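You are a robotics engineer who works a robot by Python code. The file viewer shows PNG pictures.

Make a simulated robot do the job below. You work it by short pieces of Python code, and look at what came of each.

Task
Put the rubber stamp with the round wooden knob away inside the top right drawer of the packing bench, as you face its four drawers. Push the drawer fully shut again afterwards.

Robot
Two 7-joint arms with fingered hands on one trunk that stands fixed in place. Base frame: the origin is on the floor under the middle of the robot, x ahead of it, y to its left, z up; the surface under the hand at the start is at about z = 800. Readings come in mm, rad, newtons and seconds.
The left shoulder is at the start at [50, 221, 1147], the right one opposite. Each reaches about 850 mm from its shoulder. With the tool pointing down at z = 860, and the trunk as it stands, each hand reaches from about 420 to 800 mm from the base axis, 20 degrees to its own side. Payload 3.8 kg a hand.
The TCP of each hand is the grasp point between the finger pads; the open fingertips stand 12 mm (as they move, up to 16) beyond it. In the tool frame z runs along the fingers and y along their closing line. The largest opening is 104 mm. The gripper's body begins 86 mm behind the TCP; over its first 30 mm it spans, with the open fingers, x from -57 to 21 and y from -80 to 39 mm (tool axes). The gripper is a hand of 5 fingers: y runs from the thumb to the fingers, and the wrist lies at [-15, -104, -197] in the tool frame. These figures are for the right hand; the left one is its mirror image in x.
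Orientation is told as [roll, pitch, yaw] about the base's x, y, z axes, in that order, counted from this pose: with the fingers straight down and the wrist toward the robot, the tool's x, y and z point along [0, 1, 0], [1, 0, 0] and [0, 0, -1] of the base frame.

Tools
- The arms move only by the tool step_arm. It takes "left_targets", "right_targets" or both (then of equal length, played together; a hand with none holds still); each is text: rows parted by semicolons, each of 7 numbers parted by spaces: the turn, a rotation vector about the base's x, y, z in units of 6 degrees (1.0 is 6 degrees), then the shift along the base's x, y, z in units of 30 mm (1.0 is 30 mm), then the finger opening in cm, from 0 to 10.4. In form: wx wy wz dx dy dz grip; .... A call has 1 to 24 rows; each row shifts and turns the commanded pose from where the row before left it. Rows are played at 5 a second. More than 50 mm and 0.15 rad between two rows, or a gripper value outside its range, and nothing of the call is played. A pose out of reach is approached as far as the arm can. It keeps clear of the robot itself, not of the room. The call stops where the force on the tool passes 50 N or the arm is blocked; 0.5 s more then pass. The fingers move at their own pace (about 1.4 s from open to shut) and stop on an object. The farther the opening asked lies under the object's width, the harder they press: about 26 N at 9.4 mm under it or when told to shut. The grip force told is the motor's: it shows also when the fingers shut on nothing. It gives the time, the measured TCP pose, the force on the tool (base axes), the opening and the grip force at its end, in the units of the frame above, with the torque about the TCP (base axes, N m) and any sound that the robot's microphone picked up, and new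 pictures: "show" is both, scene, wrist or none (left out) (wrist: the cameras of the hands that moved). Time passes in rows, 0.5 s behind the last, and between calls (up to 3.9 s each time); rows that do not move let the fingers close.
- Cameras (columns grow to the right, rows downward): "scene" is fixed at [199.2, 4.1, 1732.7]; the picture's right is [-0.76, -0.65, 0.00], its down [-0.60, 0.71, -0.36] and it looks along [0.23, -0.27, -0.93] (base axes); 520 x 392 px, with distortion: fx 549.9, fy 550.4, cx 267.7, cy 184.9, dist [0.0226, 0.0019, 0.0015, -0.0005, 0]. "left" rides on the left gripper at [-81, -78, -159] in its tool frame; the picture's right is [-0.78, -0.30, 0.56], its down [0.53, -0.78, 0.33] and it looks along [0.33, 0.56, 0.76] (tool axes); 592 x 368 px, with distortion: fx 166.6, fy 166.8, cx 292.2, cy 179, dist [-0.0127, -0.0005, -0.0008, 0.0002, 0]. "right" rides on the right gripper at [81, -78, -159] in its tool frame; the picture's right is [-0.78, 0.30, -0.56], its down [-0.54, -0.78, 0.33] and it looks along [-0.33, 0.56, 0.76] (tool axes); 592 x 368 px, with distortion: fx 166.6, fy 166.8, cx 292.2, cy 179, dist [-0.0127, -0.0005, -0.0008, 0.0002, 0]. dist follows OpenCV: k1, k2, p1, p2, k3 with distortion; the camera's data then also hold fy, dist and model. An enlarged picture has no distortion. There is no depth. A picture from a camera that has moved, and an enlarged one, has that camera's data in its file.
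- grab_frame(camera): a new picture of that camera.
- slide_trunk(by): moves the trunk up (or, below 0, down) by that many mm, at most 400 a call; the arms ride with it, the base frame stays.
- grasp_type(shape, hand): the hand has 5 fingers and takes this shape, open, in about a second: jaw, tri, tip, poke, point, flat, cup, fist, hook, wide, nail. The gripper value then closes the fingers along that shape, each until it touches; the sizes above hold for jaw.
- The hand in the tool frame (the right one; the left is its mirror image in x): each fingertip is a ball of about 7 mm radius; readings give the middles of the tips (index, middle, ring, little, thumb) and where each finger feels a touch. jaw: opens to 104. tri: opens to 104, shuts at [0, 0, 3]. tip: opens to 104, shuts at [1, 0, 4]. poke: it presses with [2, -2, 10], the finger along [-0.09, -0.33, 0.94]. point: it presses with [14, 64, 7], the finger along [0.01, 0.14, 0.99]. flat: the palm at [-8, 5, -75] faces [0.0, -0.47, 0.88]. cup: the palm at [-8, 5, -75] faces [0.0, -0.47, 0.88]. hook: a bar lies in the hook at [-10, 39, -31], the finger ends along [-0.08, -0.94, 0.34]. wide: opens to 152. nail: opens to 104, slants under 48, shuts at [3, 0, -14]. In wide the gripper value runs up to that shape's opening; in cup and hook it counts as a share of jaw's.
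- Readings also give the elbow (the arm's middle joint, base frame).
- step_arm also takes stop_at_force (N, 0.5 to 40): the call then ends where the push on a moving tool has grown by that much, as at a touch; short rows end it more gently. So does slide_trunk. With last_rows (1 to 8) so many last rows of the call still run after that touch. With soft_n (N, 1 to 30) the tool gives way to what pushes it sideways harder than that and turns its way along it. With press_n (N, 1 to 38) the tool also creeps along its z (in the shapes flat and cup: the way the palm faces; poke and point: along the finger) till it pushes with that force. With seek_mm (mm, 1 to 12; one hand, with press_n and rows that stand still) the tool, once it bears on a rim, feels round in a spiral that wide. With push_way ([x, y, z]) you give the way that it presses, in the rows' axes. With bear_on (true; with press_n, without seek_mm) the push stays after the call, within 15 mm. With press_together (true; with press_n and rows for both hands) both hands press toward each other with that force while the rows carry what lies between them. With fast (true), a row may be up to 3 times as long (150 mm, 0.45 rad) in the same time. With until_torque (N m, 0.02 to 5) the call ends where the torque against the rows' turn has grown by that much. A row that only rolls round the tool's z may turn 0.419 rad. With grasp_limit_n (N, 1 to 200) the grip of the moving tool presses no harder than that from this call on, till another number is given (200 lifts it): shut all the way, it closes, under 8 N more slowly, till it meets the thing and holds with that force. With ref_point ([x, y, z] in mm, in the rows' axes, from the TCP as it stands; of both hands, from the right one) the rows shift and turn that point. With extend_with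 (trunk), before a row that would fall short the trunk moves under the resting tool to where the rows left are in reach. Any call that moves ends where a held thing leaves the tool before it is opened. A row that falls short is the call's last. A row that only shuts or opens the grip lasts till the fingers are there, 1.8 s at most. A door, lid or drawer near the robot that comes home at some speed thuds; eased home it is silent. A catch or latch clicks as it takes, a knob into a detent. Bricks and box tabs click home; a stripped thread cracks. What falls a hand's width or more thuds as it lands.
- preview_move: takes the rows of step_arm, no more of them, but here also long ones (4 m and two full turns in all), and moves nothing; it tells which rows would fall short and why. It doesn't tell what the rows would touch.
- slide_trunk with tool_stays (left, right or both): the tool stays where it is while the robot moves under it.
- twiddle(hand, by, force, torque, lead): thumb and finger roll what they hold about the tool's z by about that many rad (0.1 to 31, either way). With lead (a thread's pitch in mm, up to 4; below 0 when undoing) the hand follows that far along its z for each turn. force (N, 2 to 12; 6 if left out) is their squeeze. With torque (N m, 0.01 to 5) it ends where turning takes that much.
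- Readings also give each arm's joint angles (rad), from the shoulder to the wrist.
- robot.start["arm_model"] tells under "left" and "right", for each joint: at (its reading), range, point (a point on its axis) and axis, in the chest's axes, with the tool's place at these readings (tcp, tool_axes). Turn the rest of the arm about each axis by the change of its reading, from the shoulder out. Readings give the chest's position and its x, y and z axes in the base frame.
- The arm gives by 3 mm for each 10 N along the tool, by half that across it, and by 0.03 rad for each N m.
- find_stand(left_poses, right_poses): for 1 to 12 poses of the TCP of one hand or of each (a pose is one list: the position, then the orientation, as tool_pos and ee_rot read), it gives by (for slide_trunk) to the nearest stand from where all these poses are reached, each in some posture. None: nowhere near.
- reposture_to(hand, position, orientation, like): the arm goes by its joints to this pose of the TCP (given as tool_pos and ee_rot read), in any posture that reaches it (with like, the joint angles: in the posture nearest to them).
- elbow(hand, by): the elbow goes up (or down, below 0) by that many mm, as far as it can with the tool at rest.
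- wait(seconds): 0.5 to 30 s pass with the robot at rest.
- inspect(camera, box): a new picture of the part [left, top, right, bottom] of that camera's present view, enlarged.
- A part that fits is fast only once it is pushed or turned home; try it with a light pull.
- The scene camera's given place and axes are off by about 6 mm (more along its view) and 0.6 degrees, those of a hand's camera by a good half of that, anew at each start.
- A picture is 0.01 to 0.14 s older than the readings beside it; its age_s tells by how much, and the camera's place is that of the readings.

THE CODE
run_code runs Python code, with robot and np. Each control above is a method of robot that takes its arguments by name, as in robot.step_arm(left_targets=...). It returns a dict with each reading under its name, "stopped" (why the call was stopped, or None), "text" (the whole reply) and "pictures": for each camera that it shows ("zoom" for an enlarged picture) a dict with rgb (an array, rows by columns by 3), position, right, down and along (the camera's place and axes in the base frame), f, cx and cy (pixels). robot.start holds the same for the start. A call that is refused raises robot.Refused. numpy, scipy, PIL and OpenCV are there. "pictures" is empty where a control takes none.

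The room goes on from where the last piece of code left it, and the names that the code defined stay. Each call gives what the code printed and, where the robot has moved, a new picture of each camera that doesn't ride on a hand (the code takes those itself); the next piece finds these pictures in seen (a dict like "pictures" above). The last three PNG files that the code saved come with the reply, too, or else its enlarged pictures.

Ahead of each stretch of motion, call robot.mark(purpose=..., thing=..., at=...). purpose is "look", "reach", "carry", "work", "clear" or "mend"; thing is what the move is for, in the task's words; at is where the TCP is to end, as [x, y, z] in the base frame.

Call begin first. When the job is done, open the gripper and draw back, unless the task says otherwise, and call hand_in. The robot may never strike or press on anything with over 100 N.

Request:
begin()

```text
The code runs in /workdir/runs/start0.
clock: 0.0
left_tool_pos: [568.1, -44.7, 1062.6]
left_ee_rot: [-0.002, 0.0, 0.0]
left_force: [-0.2, 0.8, -0.3]
left_torque: [-0.02, -0.06, 0.01]
left_width: 103.5
left_grip_force: 0.1
left_shape: jaw
left_fingertips: [[-6.0, 58.4, 2.9], [11.4, 59.6, 3.2], [28.0, 60.0, -0.3], [43.4, 56.5, -18.8], [-0.6, -58.5, 1.9]]
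left_joint angles: [1.492, 0.113, -0.967, 1.489, 0.642, -1.808, 0.977]
left_elbow: [340.3, 228.4, 1101.9]
right_tool_pos: [435.3, -408.3, 1070.0]
right_ee_rot: [0.001, 0.0, 0.0]
right_force: [-0.6, 0.1, -0.9]
right_torque: [-0.01, 0.02, 0.03]
right_width: 103.6
right_grip_force: 0.1
right_shape: jaw
right_fingertips: [[6.2, 58.2, 3.5], [-11.2, 59.2, 4.0], [-27.7, 59.1, 0.7], [-43.1, 56.8, -19.5], [-0.2, -59.2, 2.2]]
right_joint angles: [0.703, 2.047, -0.417, 2.082, -1.335, 0.923, -2.794]
right_elbow: [9.8, -486.4, 1266.2]
trunk travel left (down, up): [-225.0, 231.0]
chest position: [10.5, -0.2, 1153.0]
chest axes: [[0.99, 0.0, -0.1411], [0.0, 1.0, 0.0001], [0.1411, -0.0001, 0.99]]
at 0 s; pictures: scene
```

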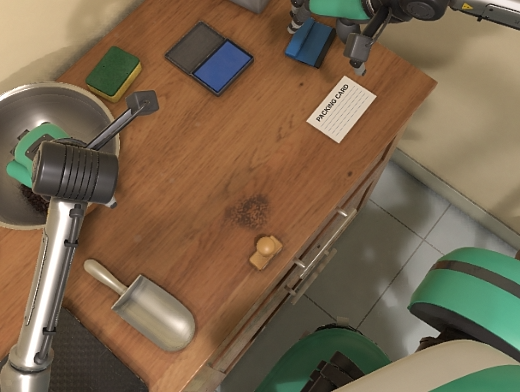

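```python
from PIL import Image
import json
print({k:v for k,v in robot.start.items() if k not in('pictures','text')})
def save(p,name,scale=1):
    im=Image.fromarray(np.asarray(p['rgb']).astype('uint8'))
    if scale!=1: im=im.resize((int(im.width*scale),int(im.height*scale)),Image.LANCZOS)
    im.save(name)
P={}
for c in ['scene','left','right']:
    r=robot.grab_frame(camera=c); p=r['pictures'][c]; P[c]=p
    print(c,{k:v for k,v in p.items() if k!='rgb'})
    save(p,c+'.png',2)
```

```text
{'stopped': None, 'clock': 0.0, 'left_tool_pos': [568.1, -44.7, 1062.6], 'left_ee_rot': [-0.002, 0.0, 0.0], 'left_force': [-0.2, 0.8, -0.3], 'left_torque': [-0.02, -0.06, 0.01], 'left_width': 103.5, 'left_grip_force': 0.1, 'left_shape': 'jaw', 'left_fingertips': [[-6.0, 58.4, 2.9], [11.4, 59.6, 3.2], [28.0, 60.0, -0.3], [43.4, 56.5, -18.8], [-0.6, -58.5, 1.9]], 'left_joint angles': [1.492, 0.113, -0.967, 1.489, 0.642, -1.808, 0.977], 'left_elbow': [340.3, 228.4, 1101.9], 'right_tool_pos': [435.3, -408.3, 1070.0], 'right_ee_rot': [0.001, 0.0, 0.0], 'right_force': [-0.6, 0.1, -0.9], 'right_torque': [-0.01, 0.02, 0.03], 'right_width': 103.6, 'right_grip_force': 0.1, 'right_shape': 'jaw', 'right_fingertips': [[6.2, 58.2, 3.5], [-11.2, 59.2, 4.0], [-27.7, 59.1, 0.7], [-43.1, 56.8, -19.5], [-0.2, -59.2, 2.2]], 'right_joint angles': [0.703, 2.047, -0.417, 2.082, -1.335, 0.923, -2.794], 'right_elbow': [9.8, -486.4, 1266.2], 'trunk travel left (down, up)': [-225.0, 231.0], 'chest position': [10.5, -0.2, 1153.0], 'chest axes': [[0.99, 0.0, -0.1411], [0.0, 1.0, 0.0001], [0.1411, -0.0001, 0.99]], 'arm_model': {'left': {'at': [1.49278, 0.11292, -0.96709, 1.48894, 0.6428, -1.80781, 0.97791], 'range': [[-1.15192, 2.96706], [-0.40143, 2.56563], [-2.56563, 2.56563], [0.03491, 2.51327], [-2.86234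, 2.86234], [-2.00713, 2.00713], [-3.00197, 3.00197]], 'point': [[39.7, 152.2, 0.2], [39.7, 221.2, 0.2], [126.5, 231.1, -6.6], [333.0, 229.9, -5.8], [384.7, 150.6, 48.3], [433.1, -29.1, 171.2], [472.1, -29.1, 132.3]], 'axis': [[0.0, -1.0, 0.0001], [0.0777, 0.0001, 0.997], [-0.9906, -0.1126, 0.0772], [-0.0002, -0.5642, -0.8256], [-0.2171, 0.806, -0.5507], [-0.5854, -0.559, -0.5873], [-0.7083, 0.0001, 0.7059]], 'slides': [False, False, False, False, False, False, False], 'tcp': [564.3, -44.1, -9.4], 'tool_axes': [[0.0, 1.0, -0.0002], [0.99, 0.0001, 0.1409], [0.1409, -0.0002, -0.99]]}, 'right': {'at': [0.70302, 2.04745, -0.41713, 2.08148, -1.33465, 0.92293, -2.7941], 'range': [[-1.15192, 2.96706], [-0.40143, 2.56563], [-2.56563, 2.56563], [0.03491, 2.51327], [-2.86234, 2.86234], [-2.00713, 2.00713], [-3.00197, 3.00197]], 'point': [[39.7, -151.9, 0.2], [39.7, -221.0, 0.3], [13.7, -298.8, 30.9], [-19.4, -485.9, 111.9], [86.7, -483.0, 136.5], [300.1, -422.3, 159.9], [339.0, -422.3, 121.1]], 'axis': [[0.0, -1.0, 0.0001], [-0.7628, -0.0001, -0.6467], [-0.2967, -0.8885, 0.3501], [-0.2162, 0.4196, 0.8816], [0.9565, 0.2721, 0.1051], [-0.2409, 0.9401, -0.2412], [0.7084, 0.0004, -0.7059]], 'slides': [False, False, False, False, False, False, False], 'tcp': [431.3, -407.2, -20.6], 'tool_axes': [[-0.0006, 1.0, 0.0], [0.99, 0.0006, 0.1409], [0.1409, 0.0001, -0.99]]}}}
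scene {'position': array([ 199.2,    4.1, 1732.7]), 'right': array([-0.7641, -0.6451,  0.    ]), 'down': array([-0.6022,  0.7134, -0.3584]), 'along': array([ 0.2312, -0.2739, -0.9336]), 'f': 549.9, 'cx': 267.7, 'cy': 184.9, 'fy': 550.4, 'dist': array([ 0.0226,  0.0019,  0.0015, -0.0005,  0.    ]), 'model': 'radial', 'age_s': 0.033}
left {'position': array([ 490. , -126.1, 1222.6]), 'right': array([-0.2962, -0.7778, -0.5544]), 'down': array([-0.7778,  0.5333, -0.3326]), 'along': array([ 0.5544,  0.3327, -0.7629]), 'f': 166.6, 'cx': 292.2, 'cy': 179.0, 'fy': 166.8, 'dist': array([-0.0127, -0.0005, -0.0008,  0.0002,  0.    ]), 'model': 'radial', 'age_s': 0.025}
right {'position': array([ 356.3, -326.7, 1229.6]), 'right': array([ 0.2966, -0.7765,  0.5559]), 'down': array([-0.7762, -0.5352, -0.3332]), 'along': array([ 0.5563, -0.3326, -0.7615]), 'f': 166.6, 'cx': 292.2, 'cy': 179.0, 'fy': 166.8, 'dist': array([-0.0127, -0.0005, -0.0008,  0.0002,  0.    ]), 'model': 'radial', 'age_s': 0.042}
at 0 s; pictures: scene.png, left.png, right.png
```

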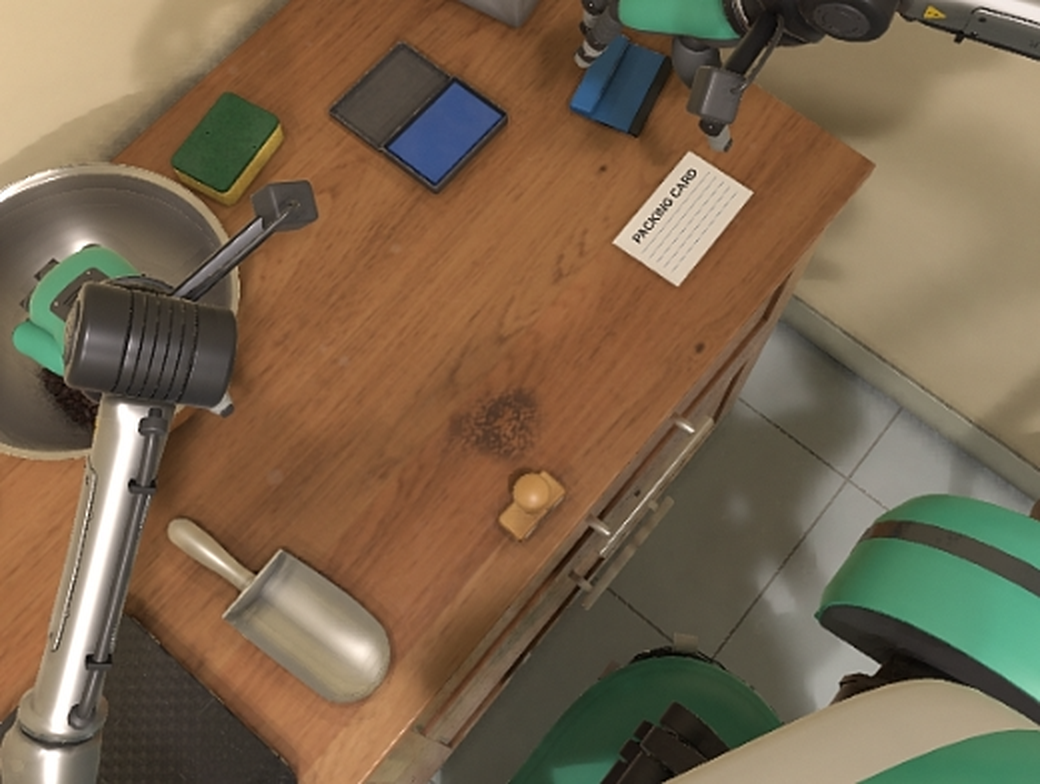

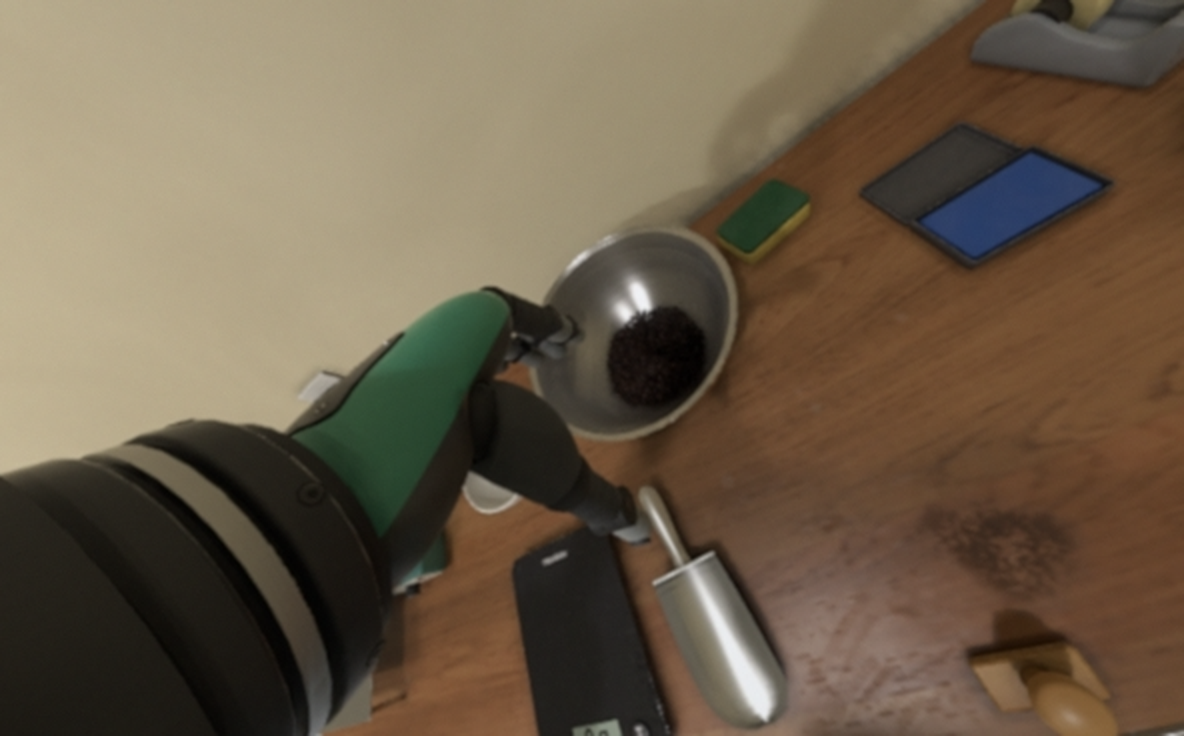

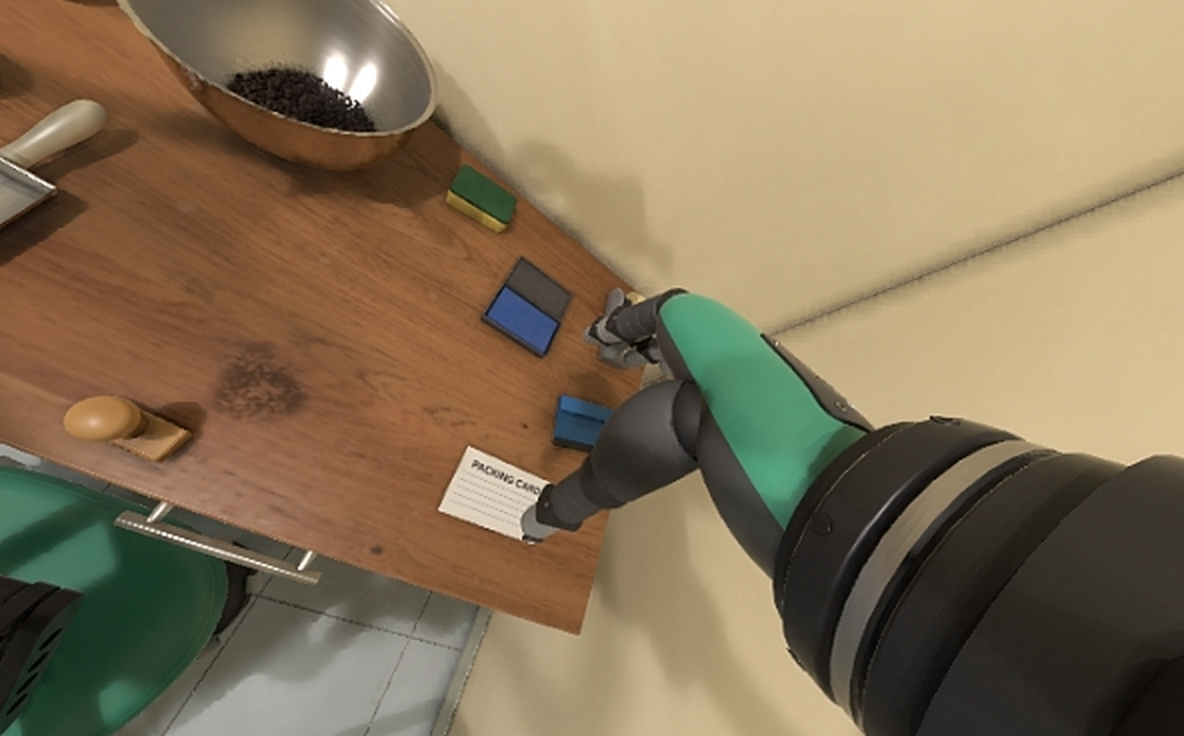

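```python
import cv2
def ray(p,u,v):
    K=np.array([[p['f'],0,p['cx']],[0,p.get('fy',p['f']),p['cy']],[0,0,1]])
    d=p.get('dist',None)
    if d is not None and np.any(d):
        x,y=cv2.undistortPoints(np.array([[[u,v]]],float),K,np.asarray(d,float))[0,0]
    else: x,y=(u-K[0,2])/K[0,0],(v-K[1,2])/K[1,1]
    r=np.asarray(p['right'])*x+np.asarray(p['down'])*y+np.asarray(p['along'])
    return np.asarray(p['position'],float),r/np.linalg.norm(r)
def onz(p,u,v,z):
    o,r=ray(p,u,v); return o+r*(z-o[2])/r[2]
def onx(p,u,v,x):
    o,r=ray(p,u,v); return o+r*(x-o[0])/r[0]
def tri(*obs):
    A=np.zeros((3,3));b=np.zeros(3);L=[]
    for p,u,v in obs:
        o,r=ray(p,u,v);M=np.eye(3)-np.outer(r,r);A+=M;b+=M@o;L.append((M,o))
    X=np.linalg.solve(A,b)
    return X.round(1),[round(float(np.linalg.norm(M@(X-o))),1) for M,o in L]
def proj(p,X):
    d=np.asarray(X,float)-np.asarray(p['position']);x=d@p['right']/(d@p['along']);y=d@p['down']/(d@p['along'])
    k=p.get('dist',None)
    if k is not None and np.any(k):
        r2=x*x+y*y;s=1+k[0]*r2+k[1]*r2*r2
        x,y=x*s+2*k[2]*x*y+k[3]*(r2+2*x*x),y*s+k[2]*(r2+2*y*y)+2*k[3]*x*y
    return np.array([p['cx']+p['f']*x,p['cy']+p.get('fy',p['f'])*y])
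Z={}
def zoom(name,cam,box):
    p=robot.inspect(camera=cam,box=box)['pictures']['zoom'];Z[name]=p;save(p,name+'.png');print(name,p['rgb'].shape,{k:v for k,v in p.items() if k!='rgb'});return p
zoom('s1','scene',[230,180,390,330])
zoom('r1','right',[10,180,180,310])
zoom('l1','left',[460,280,592,368])
```

```text
s1 (392, 520, 3) {'position': array([ 199.2,    4.1, 1732.7]), 'right': array([-0.7641, -0.6451,  0.    ]), 'down': array([-0.6022,  0.7134, -0.3584]), 'along': array([ 0.2312, -0.2739, -0.9336]), 'f': 1440.0, 'cx': 149.2, 'cy': 12.8, 'age_s': 0.033}
r1 (373, 592, 3) {'position': array([ 356.3, -326.7, 1229.6]), 'right': array([ 0.2966, -0.7765,  0.5559]), 'down': array([-0.7762, -0.5352, -0.3332]), 'along': array([ 0.5563, -0.3326, -0.7615]), 'f': 448.3, 'cx': 852.2, 'cy': -3.0, 'age_s': 0.042}
l1 (373, 592, 3) {'position': array([ 490. , -126.1, 1222.6]), 'right': array([-0.2962, -0.7778, -0.5544]), 'down': array([-0.7778,  0.5333, -0.3326]), 'along': array([ 0.5544,  0.3327, -0.7629]), 'f': 599.0, 'cx': -597.2, 'cy': -371.1, 'age_s': 0.025}
at 0 s; pictures: s1.png, r1.png, l1.png
```

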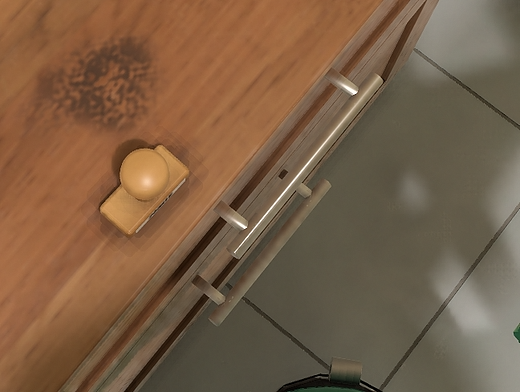

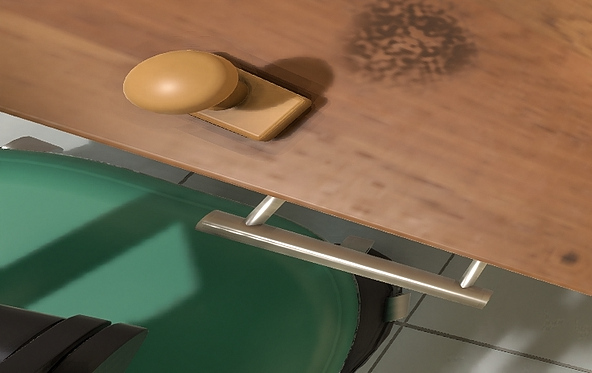

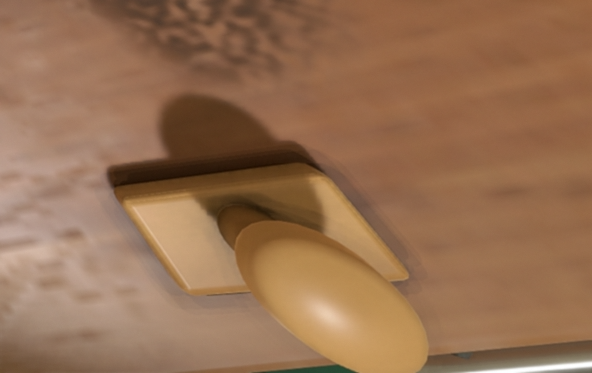

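```python
s1,r1,l1=Z['s1'],Z['r1'],Z['l1']
print('hl',tri((s1,237,254),(r1,203,222)))
print('hr',tri((s1,378,78),(r1,487,298)))
print('post L/bar',tri((s1,243,226),(r1,251,222)))
print('post R/bar',tri((s1,355,92),(r1,467,285)))
print('knob',tri((s1,144,174),(r1,181,82),(l1,332,300)), tri((s1,144,174),(r1,181,82)),tri((r1,181,82),(l1,332,300)))
print('base top corners')
print(tri((s1,160,146),(r1,309,99),(l1,322,175)))
print(tri((s1,188,172),(r1,262,137),(l1,408,277)))
print(tri((s1,100,209),(l1,121,201)))
print(tri((s1,129,235),(l1,191,293)))
S,R,L=P['scene'],P['right'],P['left']
print('table corner',tri((S,875/2,164/2),(R,580/2,634/2)))
print('card',tri((S,612/2,241/2),(R,469/2,446/2)),tri((S,677/2,286/2),(R,439/2,511/2)))
print('knot',tri((S,699/2,348/2),(R,376/2,550/2)))
print('inkpad',tri((S,436/2,193/2),(R,482/2,320/2),(L,970/2,267/2)))
for u,v in [(875,164),(700,385),(600,503),(500,620),(360,783)]: print(onz(S,u/2,v/2,800).round())
for u,v in [(580,634),(300,548),(0,443)]: print(onz(R,u/2,v/2,800).round())
zoom('s2','scene',[170,260,330,392])
zoom('s3','scene',[300,70,460,250])
zoom('s4','scene',[275,195,365,310])
```

```text
hl (array([ 283.1, -185.1,  757.9]), [1.9, 1.9])
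hr (array([ 286.2, -347.8,  756.6]), [2.7, 2.7])
post L/bar (array([ 290.8, -203.2,  758.8]), [0.6, 0.6])
post R/bar (array([ 291.1, -330.3,  755.6]), [1.0, 1.0])
knob (array([ 349.2, -169.9,  866.6]), [3.8, 2.6, 6.0]) (array([ 348.1, -166.6,  865. ]), [0.5, 0.5]) (array([ 351.5, -172.7,  874.6]), [3.3, 3.3])
base top corners
(array([ 361.4, -198.8,  824.4]), [3.9, 2.4, 5.5])
(array([ 336.3, -197.2,  825.3]), [4.1, 2.7, 5.8])
(array([ 362.9, -144.2,  811.8]), [3.3, 3.3])
(array([ 337.2, -144. ,  812.3]), [4.1, 4.1])
table corner (array([ 316. , -650.1,  793.1]), [2.2, 2.2])
card (array([ 452.9, -406.5,  822.7]), [0.1, 0.1]) (array([ 380.3, -412.1,  815.2]), [0.2, 0.2])
knot (array([ 328.7, -376.2,  813.2]), [1.2, 1.2])
inkpad (array([ 613.1, -342.6,  821.3]), [3.0, 3.6, 5.8])
[ 316. -648.  800.]
[ 307. -354.  800.]
[ 308. -211.  800.]
[309. -80. 800.]
[311.  87. 800.]
[ 316. -642.  800.]
[ 311. -318.  800.]
[ 310. -108.  800.]
s2 (392, 520, 3) {'position': array([ 199.2,    4.1, 1732.7]), 'right': array([-0.7641, -0.6451,  0.    ]), 'down': array([-0.6022,  0.7134, -0.3584]), 'along': array([ 0.2312, -0.2739, -0.9336]), 'f': 1643.4, 'cx': 312.5, 'cy': -223.9, 'age_s': 0.033}
s3 (392, 520, 3) {'position': array([ 199.2,    4.1, 1732.7]), 'right': array([-0.7641, -0.6451,  0.    ]), 'down': array([-0.6022,  0.7134, -0.3584]), 'along': array([ 0.2312, -0.2739, -0.9336]), 'f': 1197.4, 'cx': 15.9, 'cy': 250.0, 'age_s': 0.033}
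s4 (392, 520, 3) {'position': array([ 199.2,    4.1, 1732.7]), 'right': array([-0.7641, -0.6451,  0.    ]), 'down': array([-0.6022,  0.7134, -0.3584]), 'along': array([ 0.2312, -0.2739, -0.9336]), 'f': 1878.2, 'cx': 81.3, 'cy': -34.4, 'age_s': 0.033}
at 0 s; pictures: s2.png, s3.png, s4.png
```

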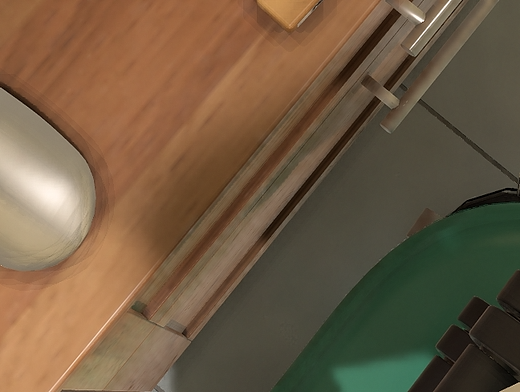

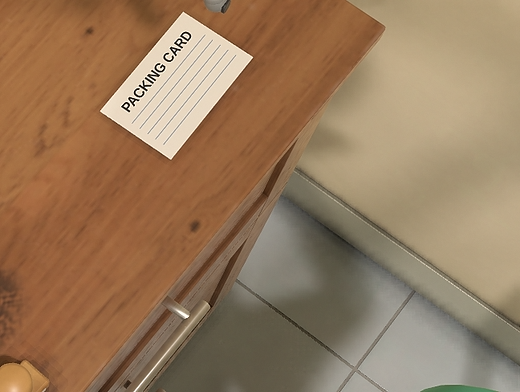

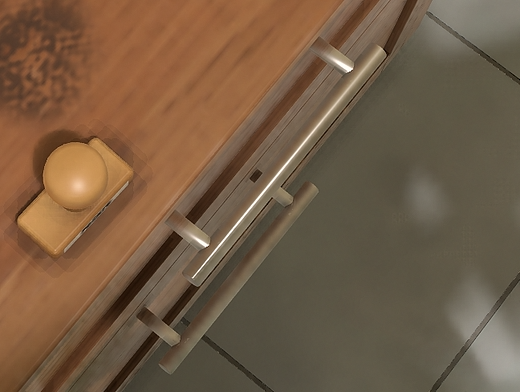

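```python
print(onx(Z['s4'],167,367,283),onx(Z['s4'],311,189,285))
zoom('s5','scene',[240,290,420,392])
zoom('r2','right',[0,230,150,368])
zoom('s6','scene',[295,222,345,272])
```

```text
[ 283.         -182.82732125  481.07733871] [ 285.         -343.56741097  465.98669096]
s5 (392, 520, 3) {'position': array([ 199.2,    4.1, 1732.7]), 'right': array([-0.7641, -0.6451,  0.    ]), 'down': array([-0.6022,  0.7134, -0.3584]), 'along': array([ 0.2312, -0.2739, -0.9336]), 'f': 1592.3, 'cx': 79.9, 'cy': -211.2, 'age_s': 0.033}
r2 (373, 592, 3) {'position': array([ 356.3, -326.7, 1229.6]), 'right': array([ 0.2966, -0.7765,  0.5559]), 'down': array([-0.7762, -0.5352, -0.3332]), 'along': array([ 0.5563, -0.3326, -0.7615]), 'f': 401.8, 'cx': 797.5, 'cy': -124.7, 'age_s': 0.042}
s6 (392, 520, 3) {'position': array([ 199.2,    4.1, 1732.7]), 'right': array([-0.7641, -0.6451,  0.    ]), 'down': array([-0.6022,  0.7134, -0.3584]), 'along': array([ 0.2312, -0.2739, -0.9336]), 'f': 4315.0, 'cx': -150.5, 'cy': -290.6, 'age_s': 0.033}
at 0 s; pictures: s5.png, r2.png, s6.png
```

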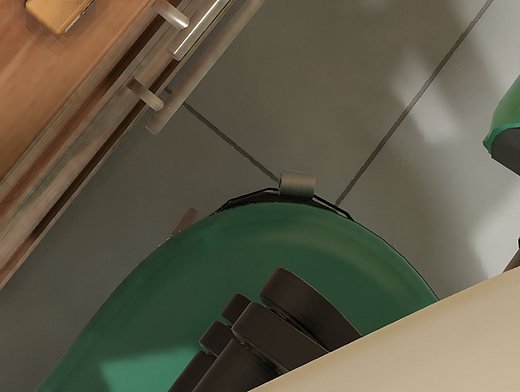

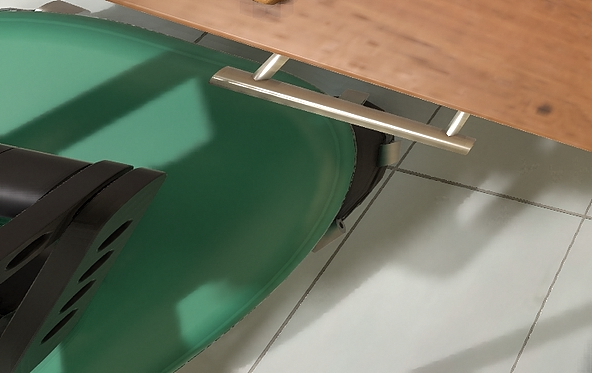

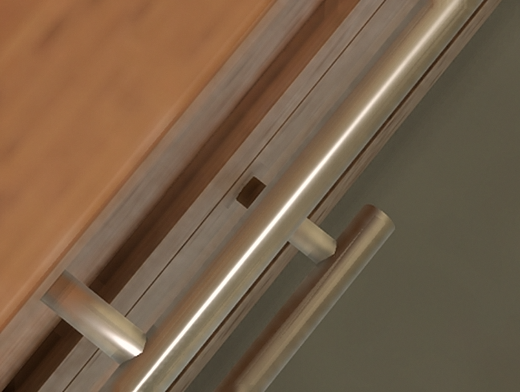

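```python
s5,r2,s6,s2,s3,s4=[Z[k] for k in ['s5','r2','s6','s2','s3','s4']]
print('knee',tri((s5,279,268),(r2,166,173)),tri((s5,260,296),(r2,133,167)),tri((s5,237,294),(r2,105,161)))
for z in (450,475,500): print('lowpost foot',onz(s6,241,187,z).round(), 'low bar',onz(s6,380,215,z).round())
for x in (315,320,325,330):
    print(x,'gap',onx(s6,300,108,x).round(),'rail top front edge',onx(s6,250,125,x).round(),'panel/rail',onx(s6,235,105,x).round(),'table edge',onx(s6,200,90,x).round())
    print('   left end',onx(s2,130,309,x).round(),onx(s2,150,320,x).round(),onx(s2,190,340,x).round(),'right',onx(s3,300,135,x).round(),onx(s3,270,198,x).round(),onx(s3,318,120,x).round())
print(robot.find_stand(right_poses=[[285,-266,757,0,-0.6,0],[150,-266,757,0,-0.6,0]]))
```

```text
knee (array([ 160.5, -150.2,  525.8]), [16.0, 16.0]) (array([ 158.9, -126.6,  522.5]), [15.9, 15.9]) (array([ 170. , -115.6,  552.2]), [12.0, 12.0])
lowpost foot [ 325. -330.  450.] low bar [ 287. -350.  450.]
lowpost foot [ 322. -323.  475.] low bar [ 285. -343.  475.]
lowpost foot [ 320. -317.  500.] low bar [ 283. -337.  500.]
315 gap [ 315. -329.  564.] rail top front edge [ 315. -296.  637.] panel/rail [ 315. -282.  694.] table edge [ 315. -259.  769.]
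   left end [315.  32. 726.] [315.  32. 599.] [315.  31. 232.] right [ 315. -528.  766.] [ 315. -533.  616.] [ 315. -569.  735.]
320 gap [ 320. -343.  514.] rail top front edge [ 320. -309.  589.] panel/rail [ 320. -294.  649.] table edge [ 320. -270.  728.]
   left end [320.  33. 683.] [320.  33. 550.] [320.  32. 167.] right [ 320. -551.  725.] [ 320. -556.  568.] [ 320. -594.  691.]
325 gap [ 325. -357.  463.] rail top front edge [ 325. -322.  542.] panel/rail [ 325. -307.  604.] table edge [ 325. -281.  686.]
   left end [325.  34. 639.] [325.  35. 501.] [325.  33. 102.] right [ 325. -574.  683.] [ 325. -580.  520.] [ 325. -619.  648.]
330 gap [ 330. -372.  413.] rail top front edge [ 330. -335.  495.] panel/rail [ 330. -319.  559.] table edge [ 330. -293.  645.]
   left end [330.  36. 596.] [330.  36. 452.] [330.  35.  37.] right [ 330. -597.  641.] [ 330. -603.  471.] [ 330. -644.  605.]
{'stopped': None, 'text': 'by: 0.0', 'by': 0.0, 'pictures': {}}
at 0 s; pictures: scene
```

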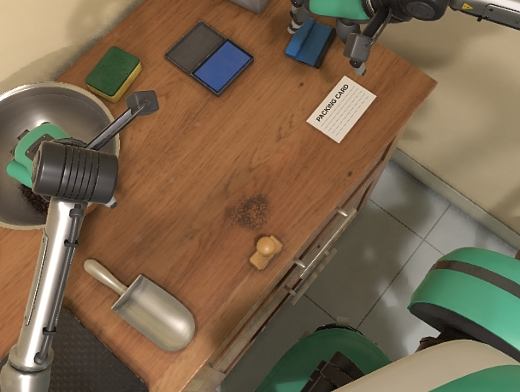

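```python
def ony(p,u,v,y):
    o,r=ray(p,u,v); return o+r*(y-o[1])/r[1]
zoom('s7','scene',[300,335,385,392])
zoom('r3','right',[0,275,70,368])
for w in (80,100,120,140,160):
    print(w,[ony(s5,*q,-w)[[0,2]].round().tolist() for q in [(279,268),(320,297),(360,337)]],'|',[ony(r2,*q,-w)[[0,2]].round().tolist() for q in [(166,173),(140,215),(100,285),(20,373),(100,225),(25,350)]])
```

```text
s7 (392, 520, 3) {'position': array([ 199.2,    4.1, 1732.7]), 'right': array([-0.7641, -0.6451,  0.    ]), 'down': array([-0.6022,  0.7134, -0.3584]), 'along': array([ 0.2312, -0.2739, -0.9336]), 'f': 3372.1, 'cx': -197.3, 'cy': -885.0, 'age_s': 0.033}
r3 (373, 592, 3) {'position': array([ 356.3, -326.7, 1229.6]), 'right': array([ 0.2966, -0.7765,  0.5559]), 'down': array([-0.7762, -0.5352, -0.3332]), 'along': array([ 0.5563, -0.3326, -0.7615]), 'f': 581.4, 'cx': 1154.1, 'cy': -347.3, 'age_s': 0.042}
80 [[172.0, 1106.0], [155.0, 1118.0], [134.0, 1106.0]] | [[113.0, 284.0], [59.0, 237.0], [-38.0, 144.0], [-120.0, 135.0], [72.0, 324.0], [-79.0, 190.0]]
100 [[165.0, 958.0], [144.0, 972.0], [118.0, 957.0]] | [[133.0, 361.0], [83.0, 318.0], [-6.0, 232.0], [-81.0, 224.0], [95.0, 398.0], [-43.0, 275.0]]
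120 [[159.0, 809.0], [133.0, 826.0], [102.0, 807.0]] | [[152.0, 438.0], [107.0, 398.0], [26.0, 320.0], [-43.0, 312.0], [118.0, 471.0], [-8.0, 359.0]]
140 [[152.0, 660.0], [123.0, 680.0], [87.0, 658.0]] | [[172.0, 514.0], [131.0, 479.0], [58.0, 408.0], [-4.0, 401.0], [141.0, 545.0], [27.0, 443.0]]
160 [[146.0, 511.0], [112.0, 534.0], [71.0, 509.0]] | [[192.0, 591.0], [155.0, 559.0], [90.0, 496.0], [34.0, 490.0], [164.0, 618.0], [62.0, 527.0]]
at 0 s; pictures: s7.png, r3.png
```

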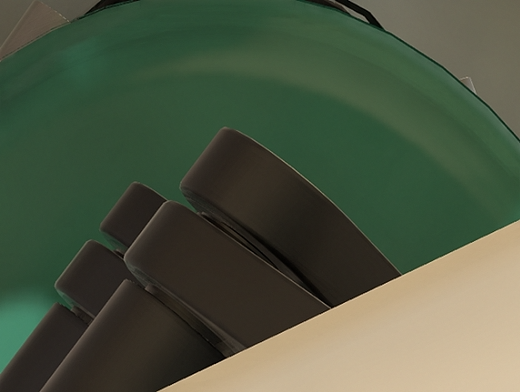

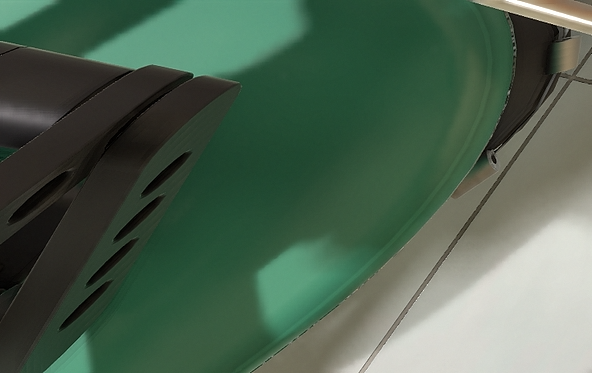

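```python
s7,r3=Z['s7'],Z['r3']
for a,b in [((135,182),(241,85)),((100,222),(200,76)),((91,240),(193,73)),((55,285),(150,66))]:
    print(tri((s7,*a),(r3,*b)))
for z in (600,700,800,900,1000):
    print(z,[onz(s7,*q,z)[:2].round().tolist() for q in [(223,127),(180,187),(168,201),(124,258),(126,280),(35,392)]])
print('chest edge',[[onz(s7,*q,z)[:2].round().tolist() for q in [(160,390),(520,215)]] for z in (1100,1200,1300)])
for by in (100,200):
  pass
for pose in ([230,-200,600,0,0,0],[230,-200,600,0,0.45,0],[230,-200,600,0,0,1.57],[230,-200,600,-0.45,0,1.57]):
    print(pose,robot.find_stand(right_poses=[pose])['text'])
```

```text
(array([ 158.6, -130. ,  469.6]), [1.4, 1.4])
(array([ 160.1, -110.5,  476.3]), [1.6, 1.6])
(array([ 158.7, -104.2,  468.9]), [1.8, 1.8])
(array([158.7, -84.2, 471.6]), [1.3, 1.3])
600 [[151.0, -148.0], [150.0, -125.0], [150.0, -119.0], [150.0, -96.0], [146.0, -92.0], [147.0, -47.0]]
700 [[155.0, -135.0], [154.0, -113.0], [154.0, -108.0], [154.0, -87.0], [150.0, -83.0], [151.0, -42.0]]
800 [[159.0, -122.0], [158.0, -102.0], [159.0, -97.0], [159.0, -79.0], [155.0, -75.0], [156.0, -38.0]]
900 [[163.0, -108.0], [163.0, -91.0], [163.0, -86.0], [163.0, -70.0], [160.0, -66.0], [161.0, -33.0]]
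1000 [[168.0, -95.0], [167.0, -79.0], [167.0, -76.0], [167.0, -61.0], [164.0, -58.0], [165.0, -29.0]]
chest edge [[[153.0, -39.0], [122.0, -103.0]], [[161.0, -32.0], [134.0, -86.0]], [[168.0, -25.0], [147.0, -69.0]]]
[230, -200, 600, 0, 0, 0] by: 0.0
[230, -200, 600, 0, 0.45, 0] by: 0.0
[230, -200, 600, 0, 0, 1.57] by: 0.0
[230, -200, 600, -0.45, 0, 1.57] by: 0.0
at 0 s; pictures: scene
```

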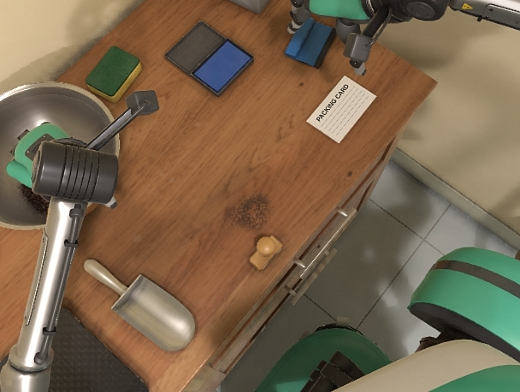

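```python
from scipy.spatial.transform import Rotation as Ro
R0=np.array([[0,1,0],[1,0,0],[0,0,-1.]]).T
def Rof(rpy): return Ro.from_euler('xyz',rpy).as_matrix()@R0
def rpyof(R): return Ro.from_matrix(R@R0.T).as_euler('xyz')
def rows_to(p0,R_0,p1,R_1,g,n=None,step=40,ang=0.13):
    w=Ro.from_matrix(R_1@R_0.T).as_rotvec();d=np.asarray(p1,float)-np.asarray(p0,float)
    if n is None: n=int(max(1,np.ceil(np.linalg.norm(d)/step),np.ceil(np.linalg.norm(w)/ang)))
    return [list(w/n/np.radians(6))+list(d/n/30)+[g] for i in range(n)]
def txt(rows): return '; '.join(' '.join('%.4f'%v for v in r) for r in rows)
st=robot.start
pR,RR=np.array(st['right_tool_pos']),Rof(st['right_ee_rot'])
pL,RL=np.array(st['left_tool_pos']),Rof(st['left_ee_rot'])
for th in (-0.5,-0.8):
    Rh=Rof([0,th,0]);print(Rh[:,2])
    rows=rows_to(pR,RR,[260,-266,900],Rh,4,n=5)+rows_to([260,-266,900],Rh,[285,-266,757],Rh,4,n=3)+rows_to([285,-266,757],Rh,[105,-266,757],Rh,4,n=6)
    print(th,robot.preview_move(right_targets=txt(rows))['text'])
Rh=Rof([0,0,np.pi/2])
for z in (740,600):
    rows=rows_to(pR,RR,[400,-50,z],Rh,0,n=6)+rows_to([400,-50,z],Rh,[100,-50,z],Rh,0,n=15)
    print(z,robot.preview_move(right_targets=txt(rows))['text'])
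```

```text
[ 0.47942554  0.         -0.87758256]
-0.5 right hand would fall short: row 2, 3, 4, 5, 6, 7, 8, 9, 10, 11, 12, 13, 14 (row 2: joint 4 at its end (1 is at the shoulder); short by 20.0 mm and 0.035 rad; another posture of the arm reaches the last pose; with extend_with the robot looks for a place from which the rows are in reach)
right fingertips at the last pose, as now bent (base frame): [[157.0, -259.0, 783.0], [158.0, -276.0, 783.0], [156.0, -293.0, 786.0], [145.0, -308.0, 802.0], [54.0, -265.0, 728.0]]
[ 0.71735609  0.         -0.69670671]
-0.8 right hand would fall short: row 2, 3, 4, 5, 6, 7, 8, 9, 10, 11, 12, 13, 14 (row 2: joint 4 at its end (1 is at the shoulder); short by 32.0 mm and 0.105 rad; another posture of the arm reaches the last pose; with extend_with the robot looks for a place from which the rows are in reach)
right fingertips at the last pose, as now bent (base frame): [[147.0, -259.0, 797.0], [149.0, -276.0, 797.0], [146.0, -293.0, 800.0], [131.0, -308.0, 812.0], [65.0, -265.0, 714.0]]
740 right hand would fall short: row 2, 3, 4, 5, 6, 7, 8, 9, 10, 13, 14, 15, 16, 17, 18, 19, 20, 21 (row 2: joint 7 at its end (1 is at the shoulder); short by 8.0 mm and 0.035 rad; no clear posture reaches the last pose from here; with extend_with the robot looks for a place from which the rows are in reach)
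right fingertips at the last pose, as now bent (base frame): [[94.0, 9.0, 738.0], [111.0, 10.0, 737.0], [128.0, 10.0, 741.0], [143.0, 8.0, 760.0], [100.0, -108.0, 739.0]]
600 right hand would fall short: row 5, 6, 7, 8, 9, 10, 11, 12, 13, 14, 15, 16, 17, 18, 19, 20, 21 (row 5: joint 1, 2, 7 at its end (1 is at the shoulder); short by 32.0 mm and 0.087 rad; no clear posture reaches the last pose from here; with extend_with the robot looks for a place from which the rows are in reach)
right fingertips at the last pose, as now bent (base frame): [[94.0, 9.0, 598.0], [111.0, 10.0, 597.0], [128.0, 10.0, 601.0], [143.0, 8.0, 620.0], [100.0, -108.0, 599.0]]
at 0 s; pictures: scene
```

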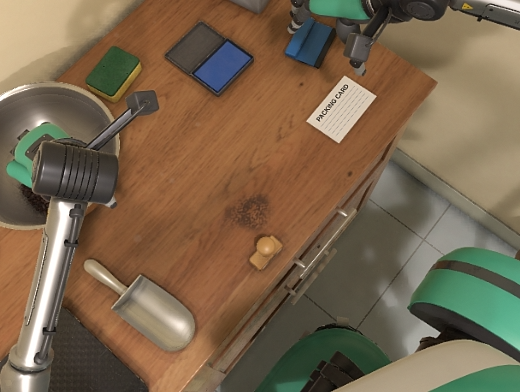

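```python
from scipy.optimize import least_squares
AM=robot.start['arm_model']
def chest(r): return np.array(r['chest position']),np.array(r['chest axes']).T
def fk(side,q,ch):
    m=AM[side];Rm=np.eye(3);t=np.zeros(3);pts=[]
    for i in range(7):
        a=np.array(m['axis'][i]);a=a/np.linalg.norm(a);p=np.array(m['point'][i])
        pts.append(Rm@p+t)
        Ri=Ro.from_rotvec(a*(q[i]-m['at'][i])).as_matrix()
        t=t+Rm@(p-Ri@p);Rm=Rm@Ri
    tcp=Rm@np.array(m['tcp'])+t;Rt=Rm@np.array(m['tool_axes']).T
    cp,cR=ch
    return cp+cR@tcp,cR@Rt,[cp+cR@p for p in pts]
CH0=chest(robot.start)
for s in ('left','right'):
    p,Rt,pts=fk(s,robot.start[s+'_joint angles'],CH0);print(p.round(),rpyof(Rt).round(3),np.round(pts))
def ik(side,p,Rt,ch,q0,wq=0.5):
    rg=np.array(AM[side]['range']);q0=np.clip(q0,rg[:,0]+.021,rg[:,1]-.021)
    def f(q):
        a,b,_=fk(side,q,ch)
        return np.r_[a-p,200*Ro.from_matrix(b@Rt.T).as_rotvec(),wq*(q-q0)]
    s=least_squares(f,q0,bounds=(rg[:,0]+.02,rg[:,1]-.02),max_nfev=60)
    return s.x,np.linalg.norm(s.fun[:6])
def margin(side,q):
    rg=np.array(AM[side]['range']);return np.minimum(q-rg[:,0],rg[:,1]-q)
def track(side,q,wps,ch,verbose=True):
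    p0,R_0,_=fk(side,q,ch)
    for p1,R_1 in wps:
        p1=np.array(p1,float);w=Ro.from_matrix(R_1@R_0.T).as_rotvec();n=int(max(2,np.linalg.norm(p1-p0)/40,np.linalg.norm(w)/.15));emax=0
        for k in range(1,n+1):
            q,e=ik(side,p0+(p1-p0)*k/n,Ro.from_rotvec(w*k/n).as_matrix()@R_0,ch,q);emax=max(e,emax)
        pts=fk(side,q,ch)[2]
        if verbose: print('  ',p1.round(),'err %.1f'%emax,q.round(2),'marg %.2f'%margin(side,q).min(),'elb',pts[3].round(),'wr',pts[5].round())
        p0,R_0=p1,R_1
    return q
qR0=np.array(robot.start['right_joint angles']);qL0=np.array(robot.start['left_joint angles'])
for dz in (0,100,200):
    ch=(CH0[0]+[0,0,dz],CH0[1]);print(dz)
    Rh=Rof([0,-0.6,0])
    track('right',qR0,[([260,-266,850],Rh),([285,-266,757],Rh),([200,-266,757],Rh),([110,-266,757],Rh)],ch)
```

```text
[ 568.  -44. 1064.] [ 0.001  0.    -0.   ] [[  50.  152. 1148.]
 [  50.  221. 1148.]
 [ 135.  231. 1129.]
 [ 339.  230. 1100.]
 [ 398.  150. 1146.]
 [ 464.  -29. 1261.]
 [ 497.  -29. 1217.]]
[ 435. -407. 1072.] [0.    0.    0.001] [[  50. -152. 1148.]
 [  50. -221. 1148.]
 [  28. -299. 1182.]
 [   7. -486. 1266.]
 [ 116. -483. 1276.]
 [ 330. -422. 1269.]
 [ 363. -422. 1225.]]
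0
   [ 260. -266.  850.] err 68.4 [ 1.62  2.54 -2.55  2.49 -2.52 -0.33 -2.98] marg 0.02 elb [-183. -400. 1145.] wr [  69. -365.  937.]
   [ 285. -266.  757.] err 83.3 [ 1.74  2.41 -2.55  2.43 -2.43 -0.07 -2.98] marg 0.02 elb [-156. -429. 1118.] wr [ 108. -374.  929.]
   [ 200. -266.  757.] err 81.4 [ 1.47  2.51 -2.55  2.47 -2.53 -0.27 -2.98] marg 0.02 elb [-175. -407. 1179.] wr [  39. -368.  932.]
   [ 110. -266.  757.] err 93.3 [ 1.18  2.53 -2.55  2.44 -2.57 -0.52 -2.98] marg 0.02 elb [-160. -403. 1242.] wr [ -28. -376.  941.]
100
   [ 260. -266.  850.] err 84.9 [ 1.66  2.42 -2.55  2.43 -2.45 -0.13 -2.98] marg 0.02 elb [-160. -426. 1235.] wr [  89. -374. 1026.]
   [ 285. -266.  757.] err 109.4 [-0.85  0.38  0.07  1.95 -2.84 -0.27 -2.98] marg 0.02 elb [-159. -332. 1074.] wr [  92. -317.  862.]
   [ 200. -266.  757.] err 34.0 [-1.06  0.37  0.08  1.94 -2.84 -0.49 -2.98] marg 0.02 elb [-193. -328. 1123.] wr [   7. -318.  862.]
   [ 110. -266.  757.] err 42.7 [-1.13  0.36  0.    1.73 -2.84 -0.85 -2.98] marg 0.02 elb [-203. -323. 1139.] wr [ -85. -316.  832.]
200
   [ 260. -266.  850.] err 109.9 [-0.9   0.38  0.06  1.92 -2.84 -0.35 -2.98] marg 0.02 elb [-168. -331. 1185.] wr [  67. -317.  955.]
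   [ 285. -266.  757.] err 32.5 [-0.57  0.38 -0.11  1.47 -2.84 -0.51 -2.98] marg 0.02 elb [-106. -325. 1122.] wr [  91. -316.  858.]
   [ 200. -266.  757.] err 34.3 [-0.74  0.36 -0.1   1.46 -2.84 -0.69 -2.98] marg 0.02 elb [-143. -322. 1151.] wr [   5. -316.  857.]
   [ 110. -266.  757.] err 35.9 [-0.86  0.34 -0.12  1.36 -2.84 -0.92 -2.98] marg 0.02 elb [-167. -316. 1174.] wr [ -87. -313.  855.]
at 0 s; pictures: none, as the robot has not moved
```

```python
rng=np.random.default_rng(0)
def sols(side,p,Rt,ch,N=25):
    rg=np.array(AM[side]['range']);out=[]
    for i in range(N):
        q,e=ik(side,np.array(p,float),Rt,ch,rng.uniform(rg[:,0],rg[:,1]),wq=0.01)
        if e<1: out.append(q)
    out.sort(key=lambda q:-margin(side,q).min())
    return out
def show(side,p,rpy,ch,k=4):
    print(p,rpy)
    for q in sols(side,p,Rof(rpy),ch)[:k]:
        pts=fk(side,q,ch)[2];print('    ',q.round(2),'m %.2f'%margin(side,q).min(),'elb',pts[3].round(),'wr',pts[5].round())
import time;t=time.time()
for dz in (0,150):
    ch=(CH0[0]+[0,0,dz],CH0[1]);print('dz',dz)
    show('right',[285,-266,757],[0,-1.0,0],ch)
    show('right',[130,-266,757],[0,-1.0,0],ch)
    show('right',[349,-168,865],[0,0.3,1.57],ch)
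    show('right',[250,-300,600],[0,0.45,1.57],ch)
    show('right',[250,-300,600],[0,0.35,0],ch)
print(time.time()-t)
```

```text
dz 0
[285, -266, 757] [0, -1.0, 0]
     [-0.05  1.25 -1.32  2.04  1.49  1.54 -0.77] m 0.47 elb [  34. -489. 1029.] wr [  63. -281.  776.]
     [ 0.43  1.25 -1.85  2.04 -1.55 -1.67  2.36] m 0.34 elb [  76. -489. 1031.] wr [  63. -281.  776.]
     [ 0.79  1.18 -2.27  2.04  1.69  1.8  -0.77] m 0.21 elb [ 115. -482. 1031.] wr [  63. -281.  776.]
     [-0.95  0.4  -0.02  2.04  0.56  0.76 -0.29] m 0.20 elb [-175. -335.  997.] wr [  63. -281.  776.]
[130, -266, 757] [0, -1.0, 0]
     [ 2.4   2.02  2.18  1.93  1.12  1.71 -0.72] m 0.30 elb [ -55. -473. 1040.] wr [ -92. -281.  776.]
     [-0.89  1.06 -0.78  1.93 -2.08 -1.64  2.46] m 0.26 elb [ -77. -466. 1047.] wr [ -92. -281.  776.]
     [-0.57  1.16 -1.17  1.93  1.18  1.78 -0.75] m 0.23 elb [ -33. -478. 1033.] wr [ -92. -281.  776.]
     [ 2.2   2.1   2.42  1.93  1.03  1.61 -0.66] m 0.14 elb [ -86. -463. 1050.] wr [ -92. -281.  776.]
[349, -168, 865] [0, 0.3, 1.57]
     [ 1.96  1.15 -2.04  2.26 -1.47  1.01  2.59] m 0.26 elb [ 192. -477. 1169.] wr [ 364. -210. 1084.]
     [ 1.57  1.19 -1.63  2.26 -1.56  1.15  2.6 ] m 0.26 elb [ 183. -482. 1127.] wr [ 364. -210. 1084.]
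     [ 1.07  1.15 -1.1   2.26 -1.66  1.33  2.59] m 0.26 elb [ 173. -477. 1073.] wr [ 364. -210. 1084.]
     [ 0.96  1.12 -0.97  2.26 -1.69  1.38  2.59] m 0.26 elb [ 169. -474. 1058.] wr [ 364. -210. 1084.]
[250, -300, 600] [0, 0.45, 1.57]
     [ 0.98  1.26 -1.86  1.95  0.99 -0.65 -0.66] m 0.57 elb [ 132. -490. 1063.] wr [ 265. -308.  823.]
     [ 0.85  1.26 -1.71  1.95  0.99 -0.68 -0.69] m 0.57 elb [ 122. -491. 1057.] wr [ 265. -308.  823.]
     [ 0.79  1.27 -1.64  1.95  0.99 -0.7  -0.71] m 0.57 elb [ 118. -491. 1054.] wr [ 265. -308.  823.]
     [ 0.2   1.21 -0.97  1.95  0.95 -0.84 -0.85] m 0.57 elb [  74. -486. 1024.] wr [ 265. -308.  823.]
[250, -300, 600] [0, 0.35, 0]
     [ 0.88  1.33 -1.86  2.03  0.26 -0.69  1.43] m 0.49 elb [ 109. -498. 1071.] wr [ 219. -315.  821.]
     [ 0.37  1.33 -1.3   2.03  0.31 -0.72  1.27] m 0.49 elb [  79. -498. 1056.] wr [ 219. -315.  821.]
     [-0.05  1.27 -0.82  2.03  0.34 -0.75  1.11] m 0.49 elb [  49. -494. 1039.] wr [ 219. -315.  821.]
     [-0.23  1.21 -0.61  2.03  0.36 -0.78  1.01] m 0.49 elb [  29. -488. 1027.] wr [ 219. -315.  821.]
dz 150
[285, -266, 757] [0, -1.0, 0]
     [-0.51  0.37 -0.27  1.33  0.52  1.07 -0.18] m 0.64 elb [ -95. -320. 1062.] wr [  63. -281.  776.]
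     [-0.05  0.79 -1.24  1.33 -1.79 -1.48  2.65] m 0.35 elb [  17. -410. 1075.] wr [  63. -281.  776.]
     [ 0.24  0.82 -1.69  1.33 -1.53 -1.66  2.64] m 0.34 elb [  69. -414. 1077.] wr [  63. -281.  776.]
     [-0.19  0.74 -1.    1.33 -1.93 -1.38  2.68] m 0.32 elb [ -11. -400. 1073.] wr [  63. -281.  776.]
[130, -266, 757] [0, -1.0, 0]
     [-0.62  0.55 -0.65  1.21  0.8   1.52 -0.3 ] m 0.48 elb [-112. -359. 1095.] wr [ -92. -281.  776.]
     [-0.74  0.35 -0.29  1.21  0.45  1.4  -0.13] m 0.41 elb [-146. -312. 1099.] wr [ -92. -281.  776.]
     [-0.76  0.02  0.16  1.21 -0.08  1.35  0.16] m 0.39 elb [-161. -231. 1094.] wr [ -92. -281.  776.]
     [-0.77  0.16 -0.03  1.21  0.15  1.35  0.03] m 0.38 elb [-160. -267. 1098.] wr [ -92. -281.  776.]
[349, -168, 865] [0, 0.3, 1.57]
     [ 0.9   1.05 -1.33  2.02  1.22 -1.04 -0.66] m 0.49 elb [ 172. -460. 1179.] wr [ 364. -210. 1084.]
     [ 0.55  0.96 -0.92  2.02  1.11 -1.22 -0.74] m 0.49 elb [ 140. -446. 1133.] wr [ 364. -210. 1084.]
     [ 0.53  0.95 -0.9   2.02  1.11 -1.23 -0.74] m 0.49 elb [ 138. -445. 1130.] wr [ 364. -210. 1084.]
     [ 0.87  1.05 -1.3   2.02 -1.93  1.05  2.48] m 0.49 elb [ 170. -460. 1176.] wr [ 364. -210. 1084.]
[250, -300, 600] [0, 0.45, 1.57]
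     [ 0.18  0.77 -0.94  1.31  0.93 -0.69 -1.2 ] m 1.18 elb [  75. -408. 1073.] wr [ 265. -308.  823.]
     [ 0.07  0.71 -0.75  1.31  0.87 -0.76 -1.28] m 1.11 elb [  55. -395. 1061.] wr [ 265. -308.  823.]
     [-0.06  0.55 -0.45  1.31  0.74 -0.88 -1.44] m 0.96 elb [  26. -364. 1042.] wr [ 265. -308.  823.]
     [ 0.64  0.86 -1.69  1.31  1.11 -0.43 -0.91] m 0.88 elb [ 149. -423. 1109.] wr [ 265. -308.  823.]
[250, -300, 600] [0, 0.35, 0]
     [ 0.38  0.92 -1.42  1.39  0.14 -0.48  1.35] m 1.12 elb [ 101. -435. 1104.] wr [ 219. -315.  821.]
     [ 0.19  0.88 -1.14  1.39  0.2  -0.49  1.13] m 1.12 elb [  73. -430. 1093.] wr [ 219. -315.  821.]
     [ 0.44  0.92 -1.51  1.39  0.12 -0.47  1.43] m 1.06 elb [ 111. -436. 1107.] wr [ 219. -315.  821.]
     [-0.11  0.71 -0.62  1.39  0.29 -0.56  0.64] m 1.04 elb [  15. -398. 1066.] wr [ 219. -315.  821.]
38.296953439712524
at 0 s; pictures: none, as the robot has not moved
```

```python
q=qR0.copy()
for dz in range(25,201,25):
    ch=(CH0[0]+[0,0,dz],CH0[1]);q,e=ik('right',pR,RR,ch,q)
print(q.round(2),e,margin('right',q).min(),fk('right',q,ch)[2][3].round())
if e<2:
    robot.mark(purpose='reach',thing='handle of the top right drawer',at=pR.tolist())
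    r=robot.slide_trunk(by=200,tool_stays='right');print(r['text'])
```

```text
[ 0.51  1.85 -0.77  2.12 -1.99  0.54 -2.43] 0.0006361793182174848 0.39070183011342063 [  48. -507. 1413.]
clock: 3.7
left_tool_pos: [568.1, -43.6, 1262.5]
left_ee_rot: [-0.002, 0.002, 0.0]
left_force: [-0.9, -0.2, 0.4]
left_torque: [-0.01, -0.01, 0.03]
left_width: 103.5
left_grip_force: 0.1
left_shape: jaw
left_fingertips: [[-6.0, 58.4, 2.9], [11.4, 59.6, 3.2], [28.0, 60.0, -0.3], [43.4, 56.5, -18.8], [-0.6, -58.5, 1.9]]
left_joint angles: [1.225, -0.063, -0.724, 1.311, 0.335, -1.785, 0.737]
left_elbow: [290.5, 184.6, 1274.5]
right_tool_pos: [436.6, -407.8, 1069.4]
right_ee_rot: [0.001, 0.002, 0.0]
right_force: [-0.3, 0.0, -0.2]
right_torque: [-0.01, 0.0, -0.02]
right_width: 103.6
right_grip_force: 0.0
right_shape: jaw
right_fingertips: [[6.2, 58.2, 3.5], [-11.2, 59.2, 4.0], [-27.7, 59.1, 0.7], [-43.1, 56.8, -19.5], [-0.2, -59.2, 2.2]]
right_joint angles: [0.276, 1.662, -0.583, 1.991, -1.99, 0.679, -2.529]
right_elbow: [30.9, -511.7, 1372.0]
trunk travel left (down, up): [-425.0, 31.0]
chest position: [-29.4, 0.7, 1354.8]
chest axes: [[1.0, 0.0, -0.0036], [0.0, 1.0, 0.0001], [0.0036, -0.0001, 1.0]]
at 4 s; pictures: scene
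```

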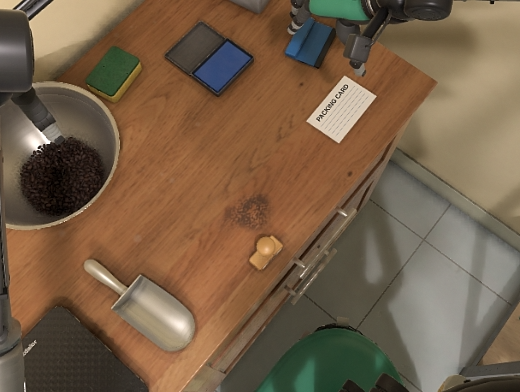

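```python
cur=r;CH=chest(r)
zoom('s8','scene',[300,335,430,392])
zoom('r4','right',[0,250,110,368])
p=robot.grab_frame(camera='left')['pictures']['left'];P['left2']=p;save(p,'left2.png',2)
```

```text
s8 (392, 520, 3) {'position': array([ 199.2,    4.1, 1732.7]), 'right': array([-0.7641, -0.6451,  0.    ]), 'down': array([-0.6022,  0.7134, -0.3584]), 'along': array([ 0.2312, -0.2739, -0.9336]), 'f': 2208.2, 'cx': -129.2, 'cy': -444.3, 'age_s': 0.035}
r4 (373, 592, 3) {'position': array([ 356.5, -326.8, 1229.3]), 'right': array([ 0.2974, -0.7758,  0.5565]), 'down': array([-0.7771, -0.5353, -0.331 ]), 'along': array([ 0.5547, -0.3339, -0.7621]), 'f': 464.7, 'cx': 922.3, 'cy': -202.6, 'age_s': 0.045}
at 4 s; pictures: s8.png, r4.png, left2.png
```

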